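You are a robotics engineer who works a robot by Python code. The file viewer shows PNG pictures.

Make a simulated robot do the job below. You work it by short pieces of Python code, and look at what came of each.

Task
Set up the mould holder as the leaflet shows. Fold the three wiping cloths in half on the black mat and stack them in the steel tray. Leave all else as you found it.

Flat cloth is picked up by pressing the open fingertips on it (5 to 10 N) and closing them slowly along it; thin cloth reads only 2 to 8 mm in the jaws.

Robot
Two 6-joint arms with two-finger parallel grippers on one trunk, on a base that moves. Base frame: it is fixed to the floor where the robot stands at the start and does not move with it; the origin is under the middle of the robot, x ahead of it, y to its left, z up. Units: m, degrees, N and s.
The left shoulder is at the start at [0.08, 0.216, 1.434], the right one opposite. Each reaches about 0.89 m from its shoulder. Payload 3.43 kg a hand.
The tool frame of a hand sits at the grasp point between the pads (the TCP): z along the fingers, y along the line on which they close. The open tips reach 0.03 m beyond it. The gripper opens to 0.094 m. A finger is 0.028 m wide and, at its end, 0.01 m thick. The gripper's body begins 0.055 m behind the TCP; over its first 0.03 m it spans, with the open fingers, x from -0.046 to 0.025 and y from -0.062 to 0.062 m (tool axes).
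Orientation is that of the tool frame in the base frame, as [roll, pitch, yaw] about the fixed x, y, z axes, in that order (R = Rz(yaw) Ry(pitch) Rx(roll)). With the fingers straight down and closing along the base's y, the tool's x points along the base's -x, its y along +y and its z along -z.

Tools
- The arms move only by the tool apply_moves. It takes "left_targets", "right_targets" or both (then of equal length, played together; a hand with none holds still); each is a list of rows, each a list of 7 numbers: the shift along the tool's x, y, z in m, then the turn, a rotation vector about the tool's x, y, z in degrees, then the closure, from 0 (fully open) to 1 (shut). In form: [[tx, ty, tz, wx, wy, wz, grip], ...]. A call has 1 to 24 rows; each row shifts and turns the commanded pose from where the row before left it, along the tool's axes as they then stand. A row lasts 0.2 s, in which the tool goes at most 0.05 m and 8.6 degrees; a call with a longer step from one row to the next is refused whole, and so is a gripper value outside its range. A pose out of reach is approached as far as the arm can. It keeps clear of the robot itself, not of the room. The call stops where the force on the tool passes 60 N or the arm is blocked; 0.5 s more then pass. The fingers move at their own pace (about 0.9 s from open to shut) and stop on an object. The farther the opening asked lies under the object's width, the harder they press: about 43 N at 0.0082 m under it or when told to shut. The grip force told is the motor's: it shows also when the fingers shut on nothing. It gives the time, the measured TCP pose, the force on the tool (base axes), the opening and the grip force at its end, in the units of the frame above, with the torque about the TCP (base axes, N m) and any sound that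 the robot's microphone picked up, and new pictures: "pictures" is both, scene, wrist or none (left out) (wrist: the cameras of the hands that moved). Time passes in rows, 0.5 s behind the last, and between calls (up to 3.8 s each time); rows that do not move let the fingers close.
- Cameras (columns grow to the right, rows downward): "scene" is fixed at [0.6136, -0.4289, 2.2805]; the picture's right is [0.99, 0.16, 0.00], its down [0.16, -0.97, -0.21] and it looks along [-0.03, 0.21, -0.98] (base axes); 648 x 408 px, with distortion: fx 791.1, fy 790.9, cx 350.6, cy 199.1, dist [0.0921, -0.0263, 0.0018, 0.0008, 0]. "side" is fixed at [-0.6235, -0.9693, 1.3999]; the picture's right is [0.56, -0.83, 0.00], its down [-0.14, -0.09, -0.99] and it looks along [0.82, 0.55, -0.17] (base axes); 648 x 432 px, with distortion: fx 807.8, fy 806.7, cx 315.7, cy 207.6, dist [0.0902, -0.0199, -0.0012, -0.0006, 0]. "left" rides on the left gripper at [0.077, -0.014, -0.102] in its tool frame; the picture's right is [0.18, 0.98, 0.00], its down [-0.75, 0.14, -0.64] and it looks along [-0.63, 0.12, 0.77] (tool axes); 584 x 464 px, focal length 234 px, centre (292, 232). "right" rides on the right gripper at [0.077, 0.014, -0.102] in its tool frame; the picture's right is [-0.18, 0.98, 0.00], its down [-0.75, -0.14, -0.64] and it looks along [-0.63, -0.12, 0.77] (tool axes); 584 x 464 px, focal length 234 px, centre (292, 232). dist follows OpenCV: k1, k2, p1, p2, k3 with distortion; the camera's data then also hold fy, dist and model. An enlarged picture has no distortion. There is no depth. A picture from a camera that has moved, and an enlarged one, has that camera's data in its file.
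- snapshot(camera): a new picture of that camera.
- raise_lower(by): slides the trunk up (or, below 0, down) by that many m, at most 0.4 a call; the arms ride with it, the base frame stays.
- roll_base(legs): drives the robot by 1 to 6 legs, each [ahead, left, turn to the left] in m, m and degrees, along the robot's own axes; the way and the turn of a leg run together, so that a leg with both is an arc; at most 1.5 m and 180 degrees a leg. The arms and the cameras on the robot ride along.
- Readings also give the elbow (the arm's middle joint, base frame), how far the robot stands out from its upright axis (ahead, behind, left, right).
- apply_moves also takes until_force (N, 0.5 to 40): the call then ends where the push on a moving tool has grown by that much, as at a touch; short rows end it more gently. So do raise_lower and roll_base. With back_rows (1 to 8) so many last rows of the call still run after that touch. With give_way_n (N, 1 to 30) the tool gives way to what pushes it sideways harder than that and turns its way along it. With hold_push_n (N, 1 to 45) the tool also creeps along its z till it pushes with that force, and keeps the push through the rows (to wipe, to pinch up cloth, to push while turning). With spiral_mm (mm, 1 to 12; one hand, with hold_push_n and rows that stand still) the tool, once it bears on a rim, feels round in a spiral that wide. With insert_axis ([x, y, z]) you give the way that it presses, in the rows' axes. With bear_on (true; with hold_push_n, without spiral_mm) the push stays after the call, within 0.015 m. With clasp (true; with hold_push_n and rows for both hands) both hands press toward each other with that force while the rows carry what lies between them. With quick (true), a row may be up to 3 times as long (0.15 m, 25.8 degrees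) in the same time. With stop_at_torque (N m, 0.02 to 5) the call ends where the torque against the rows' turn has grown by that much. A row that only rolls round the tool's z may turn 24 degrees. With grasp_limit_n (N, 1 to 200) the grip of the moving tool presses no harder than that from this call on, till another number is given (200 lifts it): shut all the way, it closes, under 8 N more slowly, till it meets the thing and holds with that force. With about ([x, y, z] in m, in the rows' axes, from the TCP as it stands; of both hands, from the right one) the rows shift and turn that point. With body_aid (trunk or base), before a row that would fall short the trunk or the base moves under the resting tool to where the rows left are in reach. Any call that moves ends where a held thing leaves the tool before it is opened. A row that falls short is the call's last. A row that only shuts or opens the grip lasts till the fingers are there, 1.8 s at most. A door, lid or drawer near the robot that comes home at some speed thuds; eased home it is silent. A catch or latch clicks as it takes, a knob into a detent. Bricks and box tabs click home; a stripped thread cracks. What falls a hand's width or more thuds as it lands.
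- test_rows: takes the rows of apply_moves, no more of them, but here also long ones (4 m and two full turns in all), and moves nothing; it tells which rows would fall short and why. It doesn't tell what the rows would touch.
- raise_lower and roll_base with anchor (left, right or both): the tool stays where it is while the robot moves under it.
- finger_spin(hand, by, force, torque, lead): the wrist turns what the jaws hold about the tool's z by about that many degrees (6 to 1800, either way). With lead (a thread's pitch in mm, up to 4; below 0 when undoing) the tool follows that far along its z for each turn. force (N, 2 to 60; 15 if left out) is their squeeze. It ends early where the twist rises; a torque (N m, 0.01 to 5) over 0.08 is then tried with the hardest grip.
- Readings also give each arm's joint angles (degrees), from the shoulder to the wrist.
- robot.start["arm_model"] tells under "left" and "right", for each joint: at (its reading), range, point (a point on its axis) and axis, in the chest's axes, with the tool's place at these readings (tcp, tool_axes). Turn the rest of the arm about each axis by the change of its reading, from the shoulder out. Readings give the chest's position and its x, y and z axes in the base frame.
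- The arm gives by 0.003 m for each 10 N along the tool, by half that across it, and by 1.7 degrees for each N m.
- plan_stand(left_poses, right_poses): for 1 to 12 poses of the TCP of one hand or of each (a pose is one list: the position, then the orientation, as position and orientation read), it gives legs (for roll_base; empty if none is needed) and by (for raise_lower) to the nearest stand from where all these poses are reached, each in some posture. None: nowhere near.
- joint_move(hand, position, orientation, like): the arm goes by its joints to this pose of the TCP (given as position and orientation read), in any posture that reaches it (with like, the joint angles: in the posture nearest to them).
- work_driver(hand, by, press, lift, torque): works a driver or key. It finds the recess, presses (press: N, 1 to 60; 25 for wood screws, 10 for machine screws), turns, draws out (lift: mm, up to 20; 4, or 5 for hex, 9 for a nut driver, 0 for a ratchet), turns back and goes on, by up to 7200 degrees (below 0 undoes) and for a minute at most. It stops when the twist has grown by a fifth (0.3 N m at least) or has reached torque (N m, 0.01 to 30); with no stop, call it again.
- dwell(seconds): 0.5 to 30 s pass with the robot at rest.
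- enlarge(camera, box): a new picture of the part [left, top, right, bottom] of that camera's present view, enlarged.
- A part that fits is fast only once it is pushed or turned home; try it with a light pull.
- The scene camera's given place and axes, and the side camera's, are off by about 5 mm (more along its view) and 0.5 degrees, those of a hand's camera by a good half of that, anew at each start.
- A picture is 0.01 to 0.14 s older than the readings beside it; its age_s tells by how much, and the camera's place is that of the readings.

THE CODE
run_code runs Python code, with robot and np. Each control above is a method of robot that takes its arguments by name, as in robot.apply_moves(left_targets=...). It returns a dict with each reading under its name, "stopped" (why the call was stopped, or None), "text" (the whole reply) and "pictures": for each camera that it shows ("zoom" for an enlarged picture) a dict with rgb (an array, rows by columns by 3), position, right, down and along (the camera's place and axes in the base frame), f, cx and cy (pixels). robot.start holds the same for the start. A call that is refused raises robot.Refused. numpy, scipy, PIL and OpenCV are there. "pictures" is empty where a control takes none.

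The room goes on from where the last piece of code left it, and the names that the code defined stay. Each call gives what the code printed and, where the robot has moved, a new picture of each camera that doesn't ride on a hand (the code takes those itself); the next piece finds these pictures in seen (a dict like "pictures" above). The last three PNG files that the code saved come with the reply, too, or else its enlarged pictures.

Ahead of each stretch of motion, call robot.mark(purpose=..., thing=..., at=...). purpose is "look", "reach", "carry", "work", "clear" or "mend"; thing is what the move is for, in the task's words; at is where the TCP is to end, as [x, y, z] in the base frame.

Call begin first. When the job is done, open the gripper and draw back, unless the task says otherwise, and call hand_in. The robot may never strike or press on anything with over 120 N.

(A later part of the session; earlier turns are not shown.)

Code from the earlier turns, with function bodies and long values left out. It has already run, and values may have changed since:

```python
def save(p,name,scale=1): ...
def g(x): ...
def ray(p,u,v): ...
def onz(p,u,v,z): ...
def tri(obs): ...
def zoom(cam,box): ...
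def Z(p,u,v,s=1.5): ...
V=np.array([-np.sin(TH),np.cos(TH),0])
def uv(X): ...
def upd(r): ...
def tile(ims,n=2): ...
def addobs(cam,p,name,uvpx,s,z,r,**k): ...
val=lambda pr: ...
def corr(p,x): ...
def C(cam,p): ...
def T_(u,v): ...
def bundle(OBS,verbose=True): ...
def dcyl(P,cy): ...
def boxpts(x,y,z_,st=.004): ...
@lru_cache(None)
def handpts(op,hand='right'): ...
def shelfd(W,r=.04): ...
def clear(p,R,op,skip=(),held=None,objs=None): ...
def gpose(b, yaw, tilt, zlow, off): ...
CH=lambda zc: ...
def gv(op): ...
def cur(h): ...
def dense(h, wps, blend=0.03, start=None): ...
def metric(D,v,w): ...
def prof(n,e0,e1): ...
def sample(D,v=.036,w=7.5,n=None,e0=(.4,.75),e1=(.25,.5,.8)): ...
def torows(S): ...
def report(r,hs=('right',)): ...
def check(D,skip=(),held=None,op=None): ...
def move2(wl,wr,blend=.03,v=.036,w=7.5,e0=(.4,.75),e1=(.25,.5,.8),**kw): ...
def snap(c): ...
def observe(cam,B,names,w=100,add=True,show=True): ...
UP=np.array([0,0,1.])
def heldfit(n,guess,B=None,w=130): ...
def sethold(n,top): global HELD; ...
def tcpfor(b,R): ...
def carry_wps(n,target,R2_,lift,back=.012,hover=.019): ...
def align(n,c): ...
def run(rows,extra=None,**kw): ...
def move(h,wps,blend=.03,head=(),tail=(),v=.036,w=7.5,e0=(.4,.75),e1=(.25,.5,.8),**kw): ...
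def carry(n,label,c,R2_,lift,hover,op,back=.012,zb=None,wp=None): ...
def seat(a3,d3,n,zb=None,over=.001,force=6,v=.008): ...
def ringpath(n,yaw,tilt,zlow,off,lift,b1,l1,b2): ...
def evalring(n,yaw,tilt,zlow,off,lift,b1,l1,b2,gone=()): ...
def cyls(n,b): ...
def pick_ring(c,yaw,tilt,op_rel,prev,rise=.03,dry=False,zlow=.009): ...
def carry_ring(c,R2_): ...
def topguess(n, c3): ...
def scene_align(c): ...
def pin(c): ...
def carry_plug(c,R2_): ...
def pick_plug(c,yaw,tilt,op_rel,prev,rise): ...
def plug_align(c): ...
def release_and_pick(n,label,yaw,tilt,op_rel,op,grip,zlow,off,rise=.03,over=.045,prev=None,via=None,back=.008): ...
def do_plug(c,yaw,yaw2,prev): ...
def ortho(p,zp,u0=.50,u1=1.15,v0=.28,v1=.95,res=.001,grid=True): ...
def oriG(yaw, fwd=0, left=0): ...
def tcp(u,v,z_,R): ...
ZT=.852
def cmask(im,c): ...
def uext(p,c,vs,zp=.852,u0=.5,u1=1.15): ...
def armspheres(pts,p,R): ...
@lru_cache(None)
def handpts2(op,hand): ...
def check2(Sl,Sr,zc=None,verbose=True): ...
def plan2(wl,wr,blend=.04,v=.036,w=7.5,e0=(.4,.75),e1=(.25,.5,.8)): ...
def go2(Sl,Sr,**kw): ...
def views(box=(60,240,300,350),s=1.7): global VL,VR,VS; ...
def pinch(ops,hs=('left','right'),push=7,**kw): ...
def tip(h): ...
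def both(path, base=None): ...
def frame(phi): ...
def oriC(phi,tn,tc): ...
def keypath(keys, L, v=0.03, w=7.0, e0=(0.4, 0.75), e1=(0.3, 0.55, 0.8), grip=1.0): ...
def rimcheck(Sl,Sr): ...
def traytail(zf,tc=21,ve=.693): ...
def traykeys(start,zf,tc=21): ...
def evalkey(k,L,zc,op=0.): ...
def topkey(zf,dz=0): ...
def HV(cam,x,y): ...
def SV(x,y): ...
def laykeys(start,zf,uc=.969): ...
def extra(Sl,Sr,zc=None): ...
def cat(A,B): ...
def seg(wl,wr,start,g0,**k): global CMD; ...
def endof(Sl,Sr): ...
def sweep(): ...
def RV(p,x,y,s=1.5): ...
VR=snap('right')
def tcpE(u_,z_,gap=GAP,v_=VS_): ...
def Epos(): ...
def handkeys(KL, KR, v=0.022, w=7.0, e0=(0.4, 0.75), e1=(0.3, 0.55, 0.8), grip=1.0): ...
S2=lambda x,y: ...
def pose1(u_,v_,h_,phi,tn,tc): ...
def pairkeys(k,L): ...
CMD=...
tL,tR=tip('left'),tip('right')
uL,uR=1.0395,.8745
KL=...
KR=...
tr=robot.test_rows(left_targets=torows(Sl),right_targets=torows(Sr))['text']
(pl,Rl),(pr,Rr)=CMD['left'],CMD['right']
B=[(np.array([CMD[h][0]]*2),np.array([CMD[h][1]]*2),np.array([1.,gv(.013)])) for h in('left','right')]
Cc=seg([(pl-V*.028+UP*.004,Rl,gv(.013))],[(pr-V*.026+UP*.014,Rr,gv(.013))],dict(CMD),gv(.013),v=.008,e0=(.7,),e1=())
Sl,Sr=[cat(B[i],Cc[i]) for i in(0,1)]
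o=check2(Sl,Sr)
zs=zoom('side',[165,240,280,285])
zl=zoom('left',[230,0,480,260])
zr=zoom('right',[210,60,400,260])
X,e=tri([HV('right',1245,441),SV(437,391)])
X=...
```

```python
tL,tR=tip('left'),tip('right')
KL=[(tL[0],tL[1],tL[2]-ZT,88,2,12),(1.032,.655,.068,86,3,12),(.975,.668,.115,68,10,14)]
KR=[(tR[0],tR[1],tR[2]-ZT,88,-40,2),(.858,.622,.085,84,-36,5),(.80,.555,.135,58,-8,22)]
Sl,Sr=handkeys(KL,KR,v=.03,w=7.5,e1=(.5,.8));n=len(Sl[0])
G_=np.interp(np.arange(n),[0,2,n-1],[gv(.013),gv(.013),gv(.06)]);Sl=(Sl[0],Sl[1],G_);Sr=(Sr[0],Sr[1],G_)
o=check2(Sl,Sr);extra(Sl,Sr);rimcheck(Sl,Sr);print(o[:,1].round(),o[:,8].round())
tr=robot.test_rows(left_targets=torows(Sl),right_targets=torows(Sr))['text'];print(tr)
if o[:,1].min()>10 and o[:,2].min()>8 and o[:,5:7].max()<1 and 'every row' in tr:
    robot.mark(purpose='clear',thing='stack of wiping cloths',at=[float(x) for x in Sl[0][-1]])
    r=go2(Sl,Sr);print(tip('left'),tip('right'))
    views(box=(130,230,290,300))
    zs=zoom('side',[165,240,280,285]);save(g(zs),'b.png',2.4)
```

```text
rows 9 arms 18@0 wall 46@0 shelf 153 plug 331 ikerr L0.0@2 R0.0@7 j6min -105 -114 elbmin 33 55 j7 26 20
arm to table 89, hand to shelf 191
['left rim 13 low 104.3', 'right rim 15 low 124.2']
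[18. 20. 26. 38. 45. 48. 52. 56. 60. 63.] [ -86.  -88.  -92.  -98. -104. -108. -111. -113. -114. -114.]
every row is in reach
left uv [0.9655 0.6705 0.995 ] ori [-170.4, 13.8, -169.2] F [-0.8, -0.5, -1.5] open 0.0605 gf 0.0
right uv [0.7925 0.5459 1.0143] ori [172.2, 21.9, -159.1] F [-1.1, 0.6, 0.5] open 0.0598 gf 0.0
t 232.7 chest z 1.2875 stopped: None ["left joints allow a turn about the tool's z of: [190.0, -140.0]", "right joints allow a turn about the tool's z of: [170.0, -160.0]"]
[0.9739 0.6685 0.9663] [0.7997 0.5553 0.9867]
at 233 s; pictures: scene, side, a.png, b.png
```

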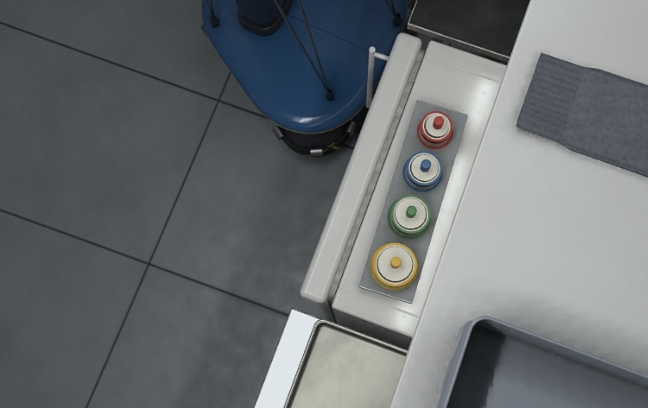

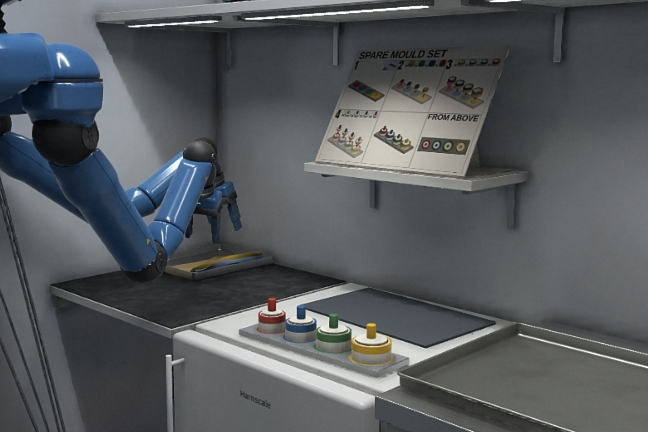

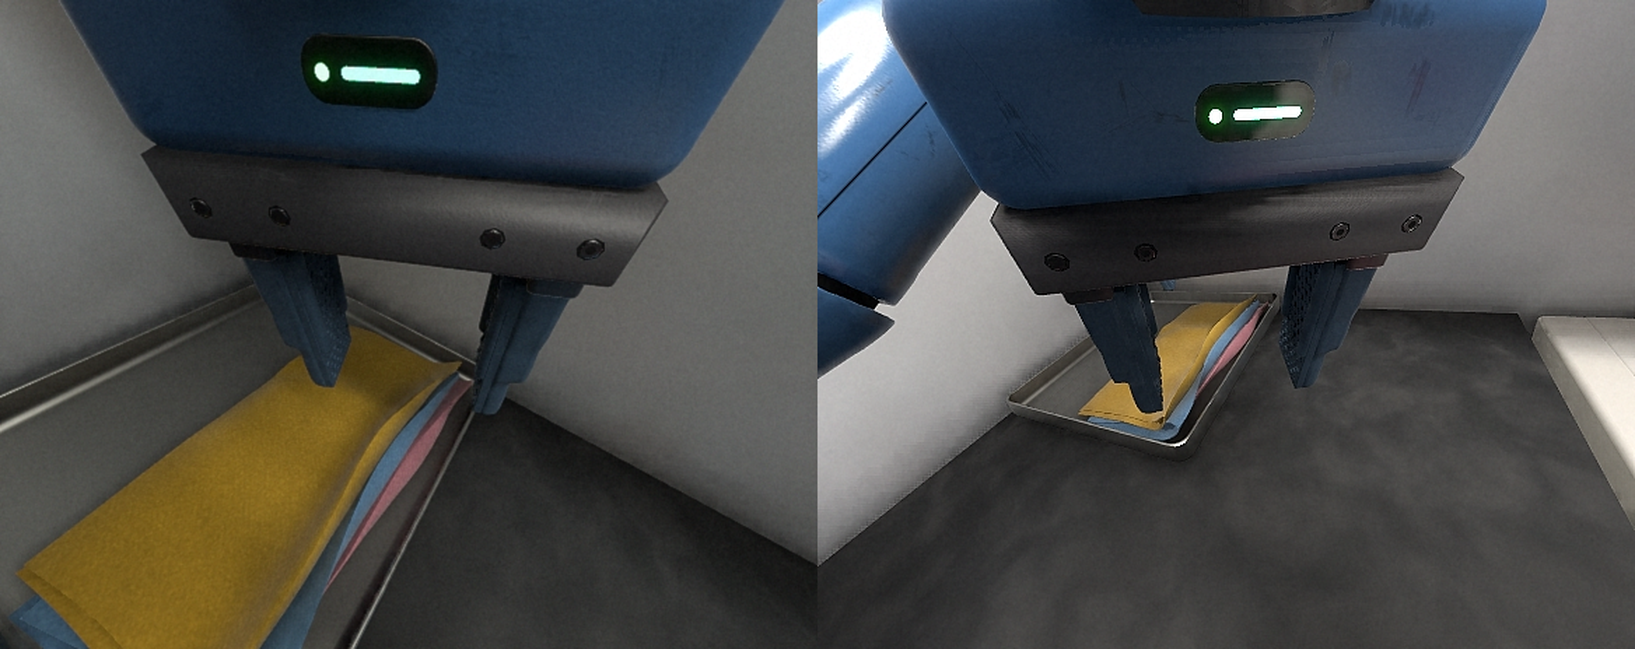

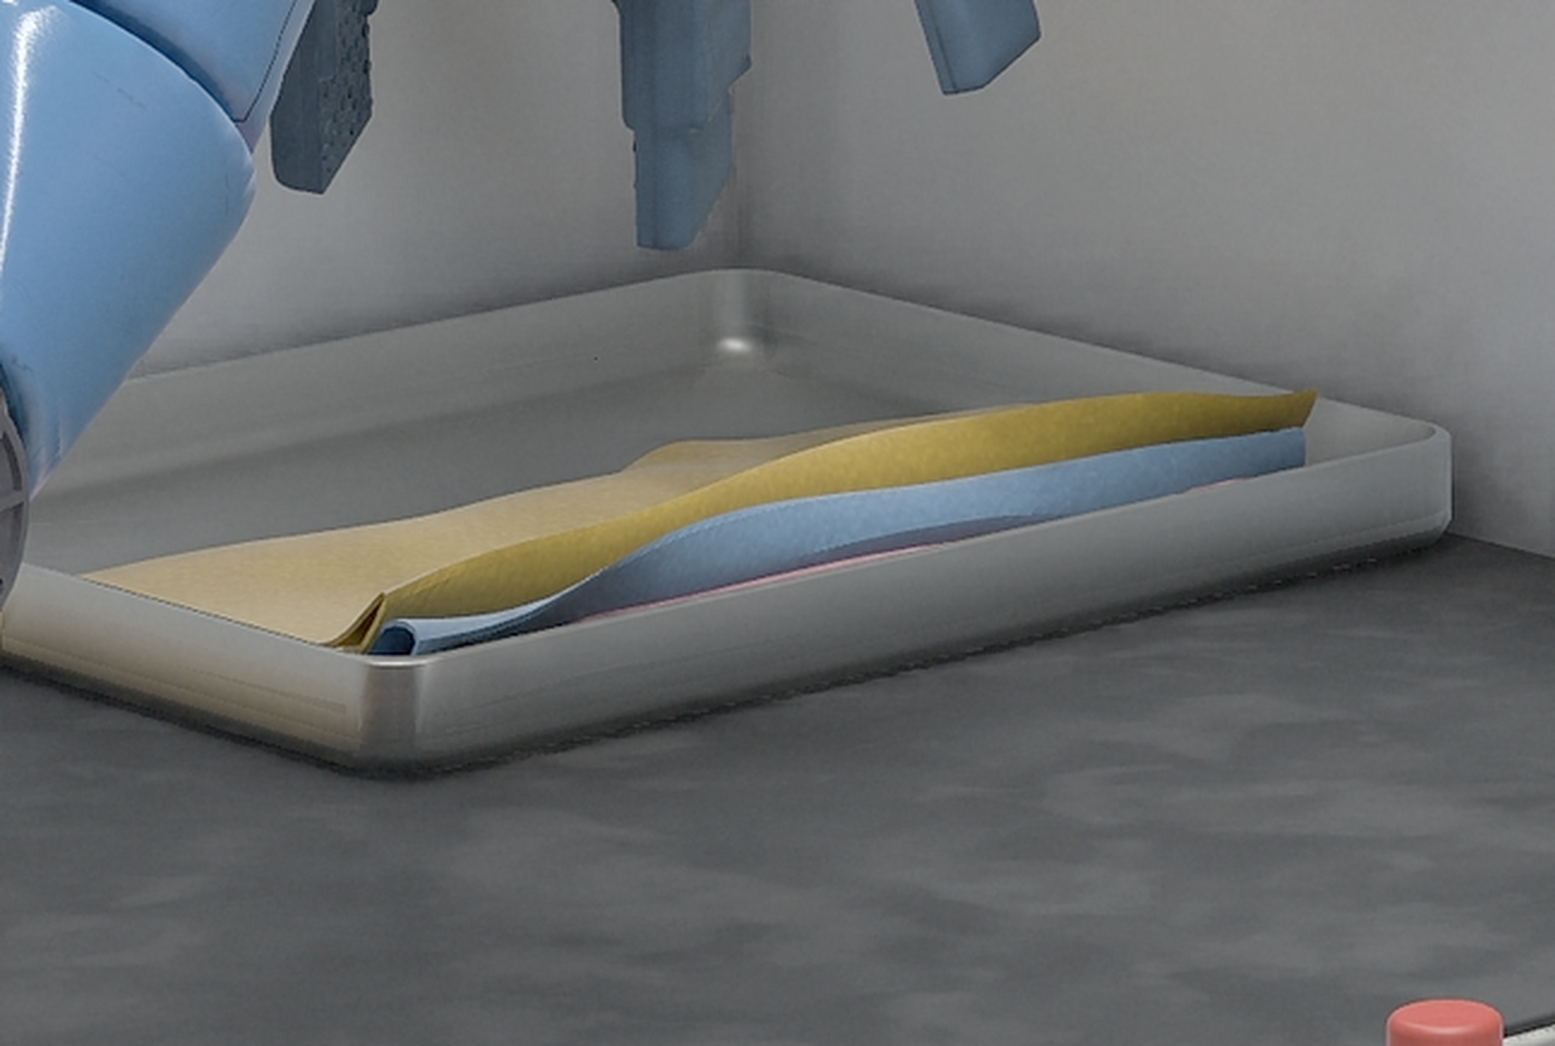

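```python
save(np.hstack([ortho(C('left',VL),ZT+.012,.78,1.15,.58,.92,.0005),ortho(C('right',VR),ZT+.012,.78,1.15,.58,.92,.0005)]),'a.png',1.1)
S3=lambda x,y:Z(C('side',zs),x,y,2.4)
for nm,a,b in [('far crease',HV('left',463,363),S3(1316,391)),('near crease',HV('right',1163,420),S3(384,595))]:
    X,e=tri([a,b]);print(nm,uv(X),np.round(e,4))
z1=zoom('side',[225,280,425,390]);z2=zoom('side',[315,40,515,185]);z3=zoom('scene',[340,90,490,315])
save(tile([g(z1),g(z2)]),'b.png',1.25);save(z3,'c.png',1.6)
```

```text
far crease [1.0956 0.6607 0.8823] [0.0006 0.0006]
near crease [0.8462 0.66   0.88  ] [0.001 0.001]
at 233 s; pictures: a.png, b.png, c.png
```

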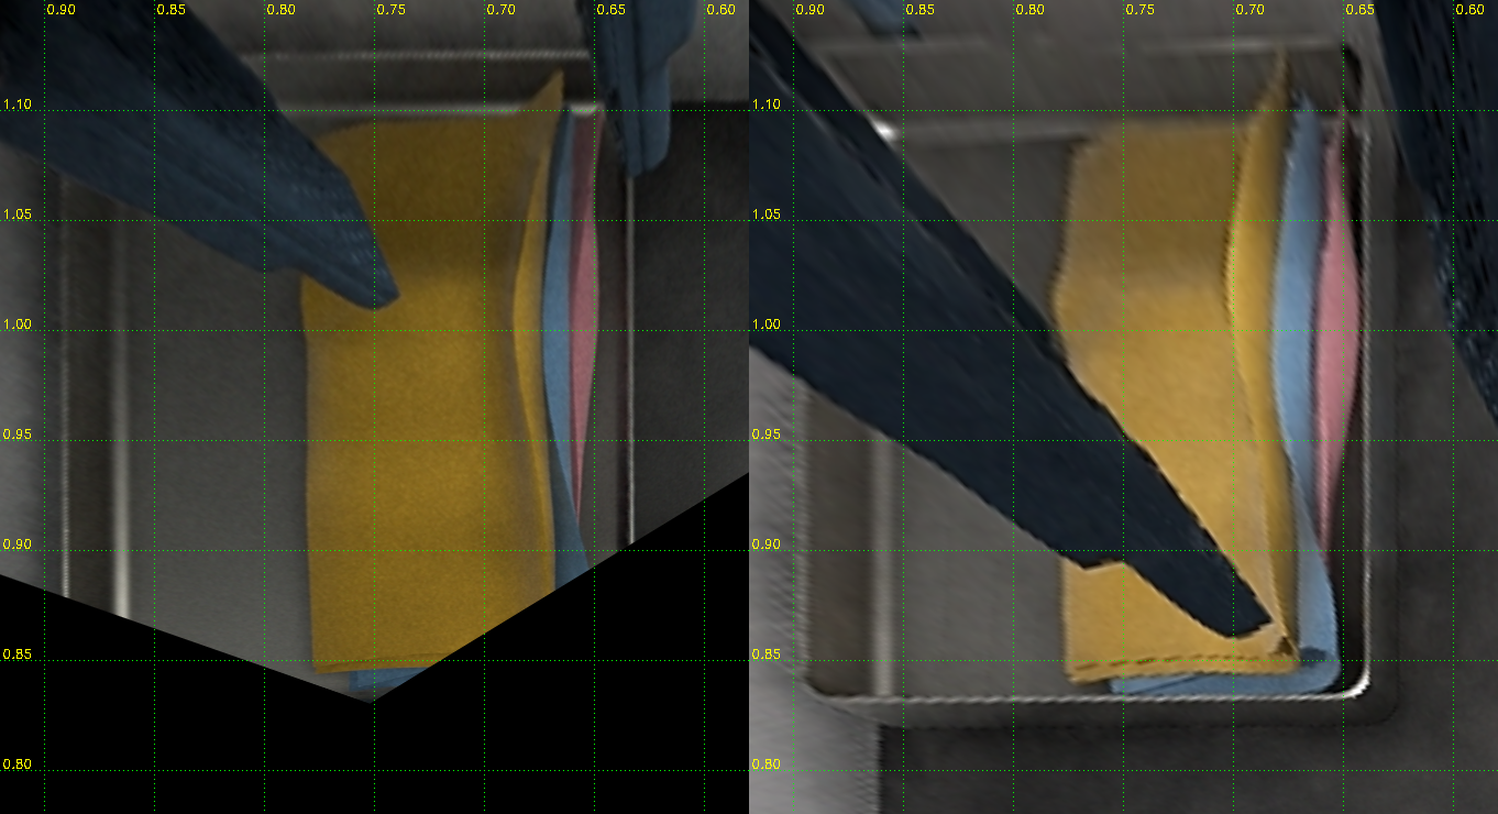

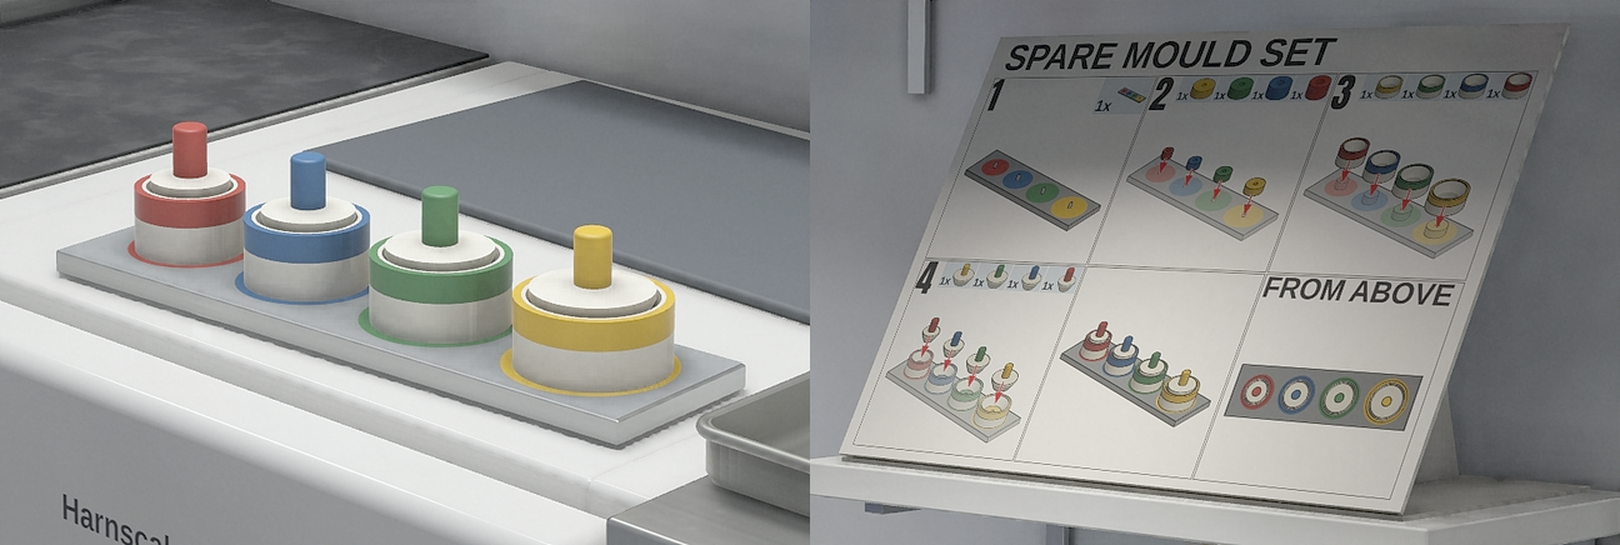

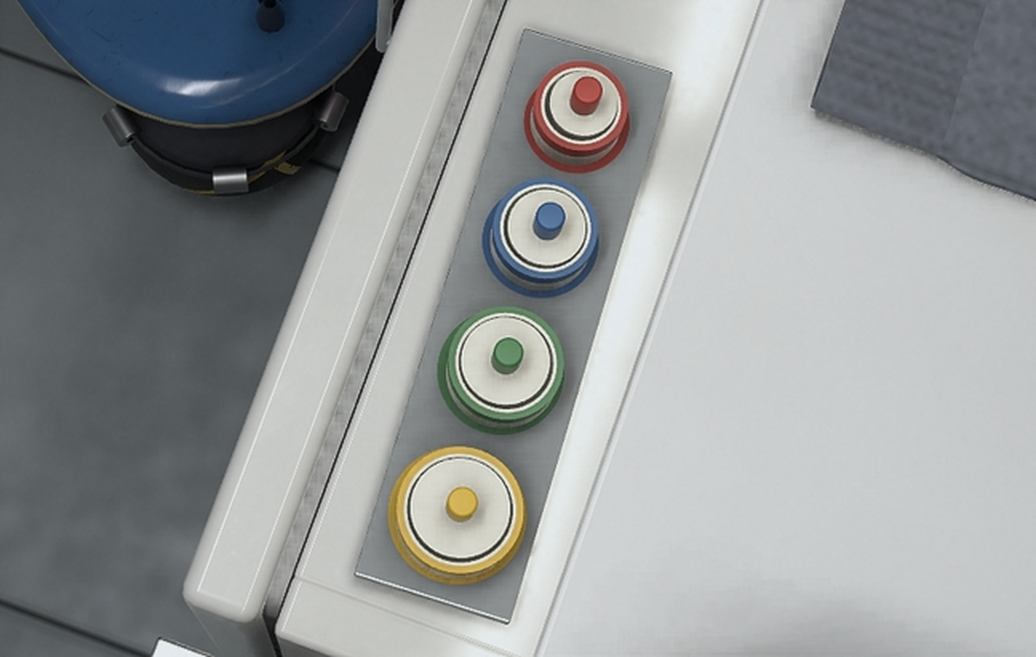

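```python
tL,tR=tip('left'),tip('right')
KL=[(tL[0],tL[1],tL[2]-ZT,68,10,14),(.89,.69,.165,45,28,14),(.79,.715,.20,18,46,6)]
KR=[(tR[0],tR[1],tR[2]-ZT,58,-8,22),(.785,.51,.16,38,18,30),(.765,.46,.19,12,46,12)]
Sl,Sr=handkeys(KL,KR,v=.034,w=7.5,e0=(.5,.8));n=len(Sl[0])
G_=np.interp(np.arange(n),[0,n-4],[gv(.06),0.]);Sl=(Sl[0],Sl[1],G_);Sr=(Sr[0],Sr[1],G_)
o=check2(Sl,Sr);extra(Sl,Sr);print(o[:,1].round(),o[:,7].round(),o[:,8].round())
tr=robot.test_rows(left_targets=torows(Sl),right_targets=torows(Sr))['text'];print(tr)
if o[:,1].min()>15 and o[:,2].min()>15 and o[:,5:7].max()<1 and 'every row' in tr:
    robot.mark(purpose='clear',thing='stack of wiping cloths',at=[float(x) for x in Sl[0][-1]])
    r=go2(Sl,Sr);print(tip('left'),tip('right'))
    views(box=(130,220,430,390))
```

```text
rows 11 arms 63@0 wall 87@9 shelf 205 plug 264 ikerr L0.0@11 R0.0@3 j6min -113 -114 elbmin 78 103 j7 74 58
arm to table 53, hand to shelf 192
[ 63.  72.  77.  83.  88.  94.  99. 105. 111. 117. 120. 123.] [-105. -107. -109. -112. -113. -113. -113. -113. -112. -111. -110. -110.] [-114. -114. -113. -112. -111. -111. -111. -110. -109. -108. -106. -105.]
every row is in reach
left uv [0.7682 0.7201 1.0734] ori [-134.1, 6.0, -119.2] F [0.4, -0.2, -1.3] open 0.0938 gf 0.1
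right uv [0.7427 0.4603 1.0634] ori [-134.7, 12.1, -113.0] F [0.6, 0.1, 1.8] open 0.0938 gf 0.0
t 235.2 chest z 1.2875 stopped: None ["left joints allow a turn about the tool's z of: [240.0, -90.0]", "right joints allow a turn about the tool's z of: [230.0, -110.0]"]
[0.7894 0.7155 1.0526] [0.7645 0.4602 1.0428]
at 235 s; pictures: scene, side, a.png, b.png
```

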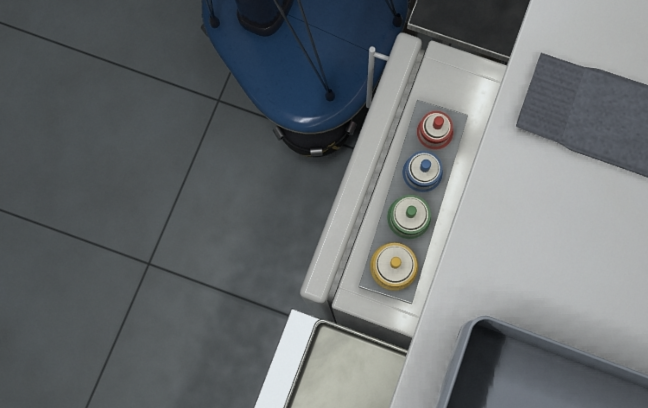

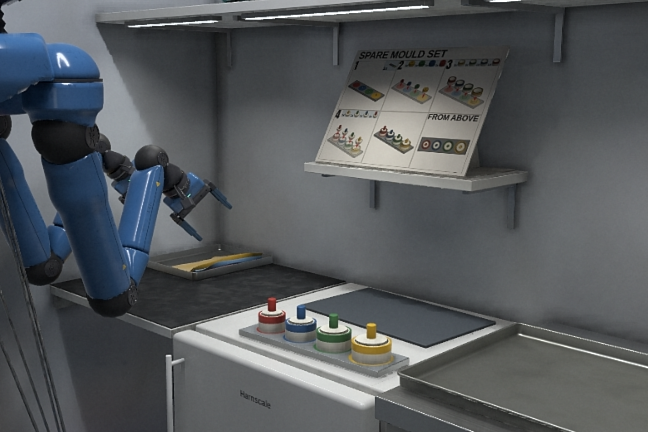

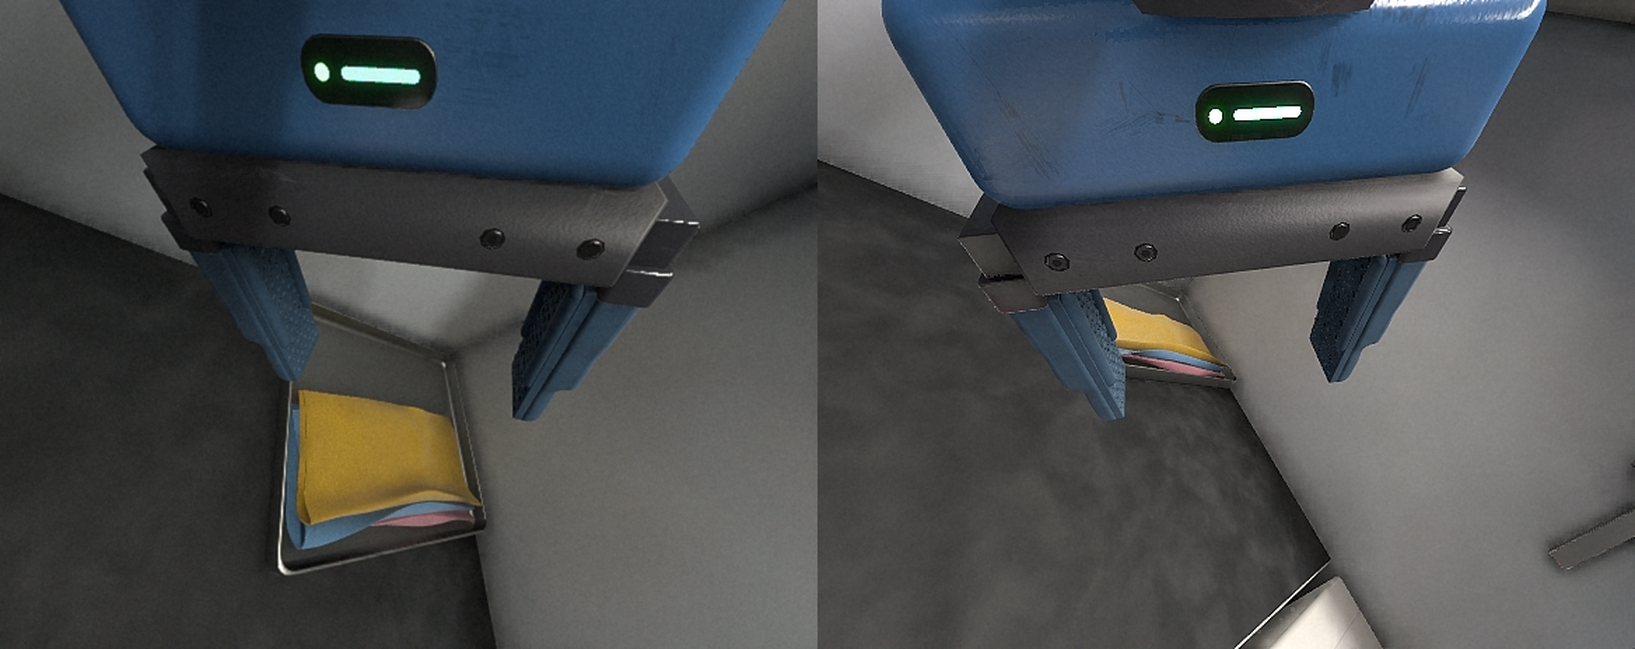

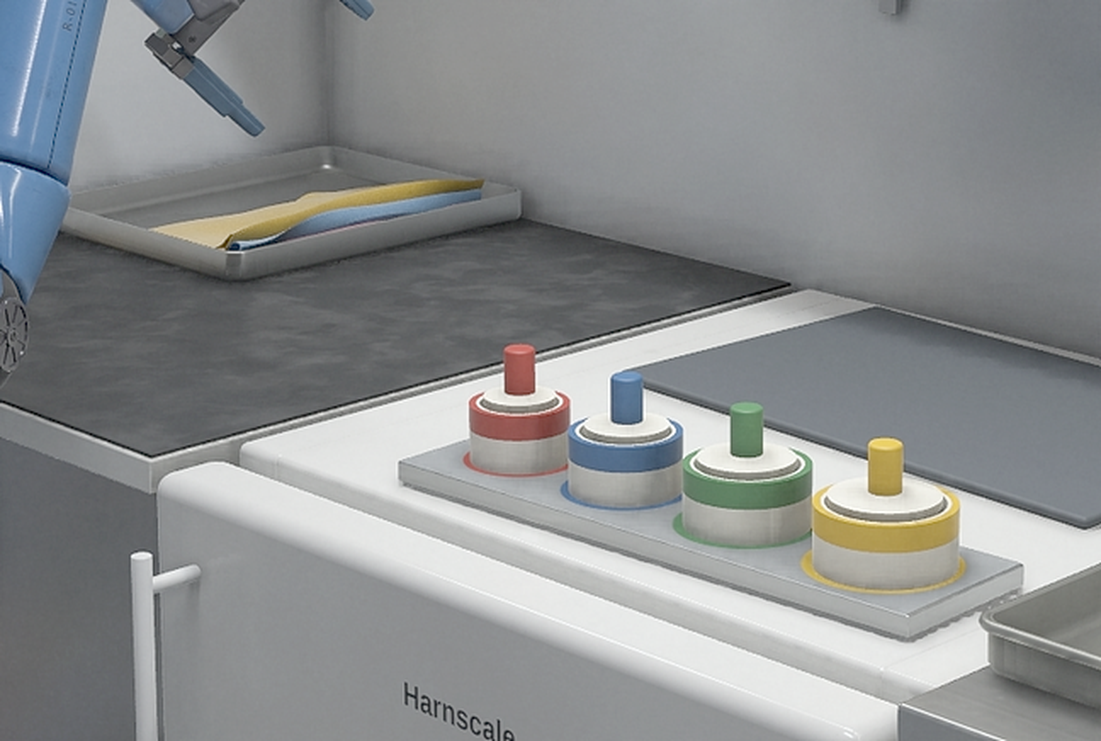

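Request:
hand_in()

```text
Handed in.
```

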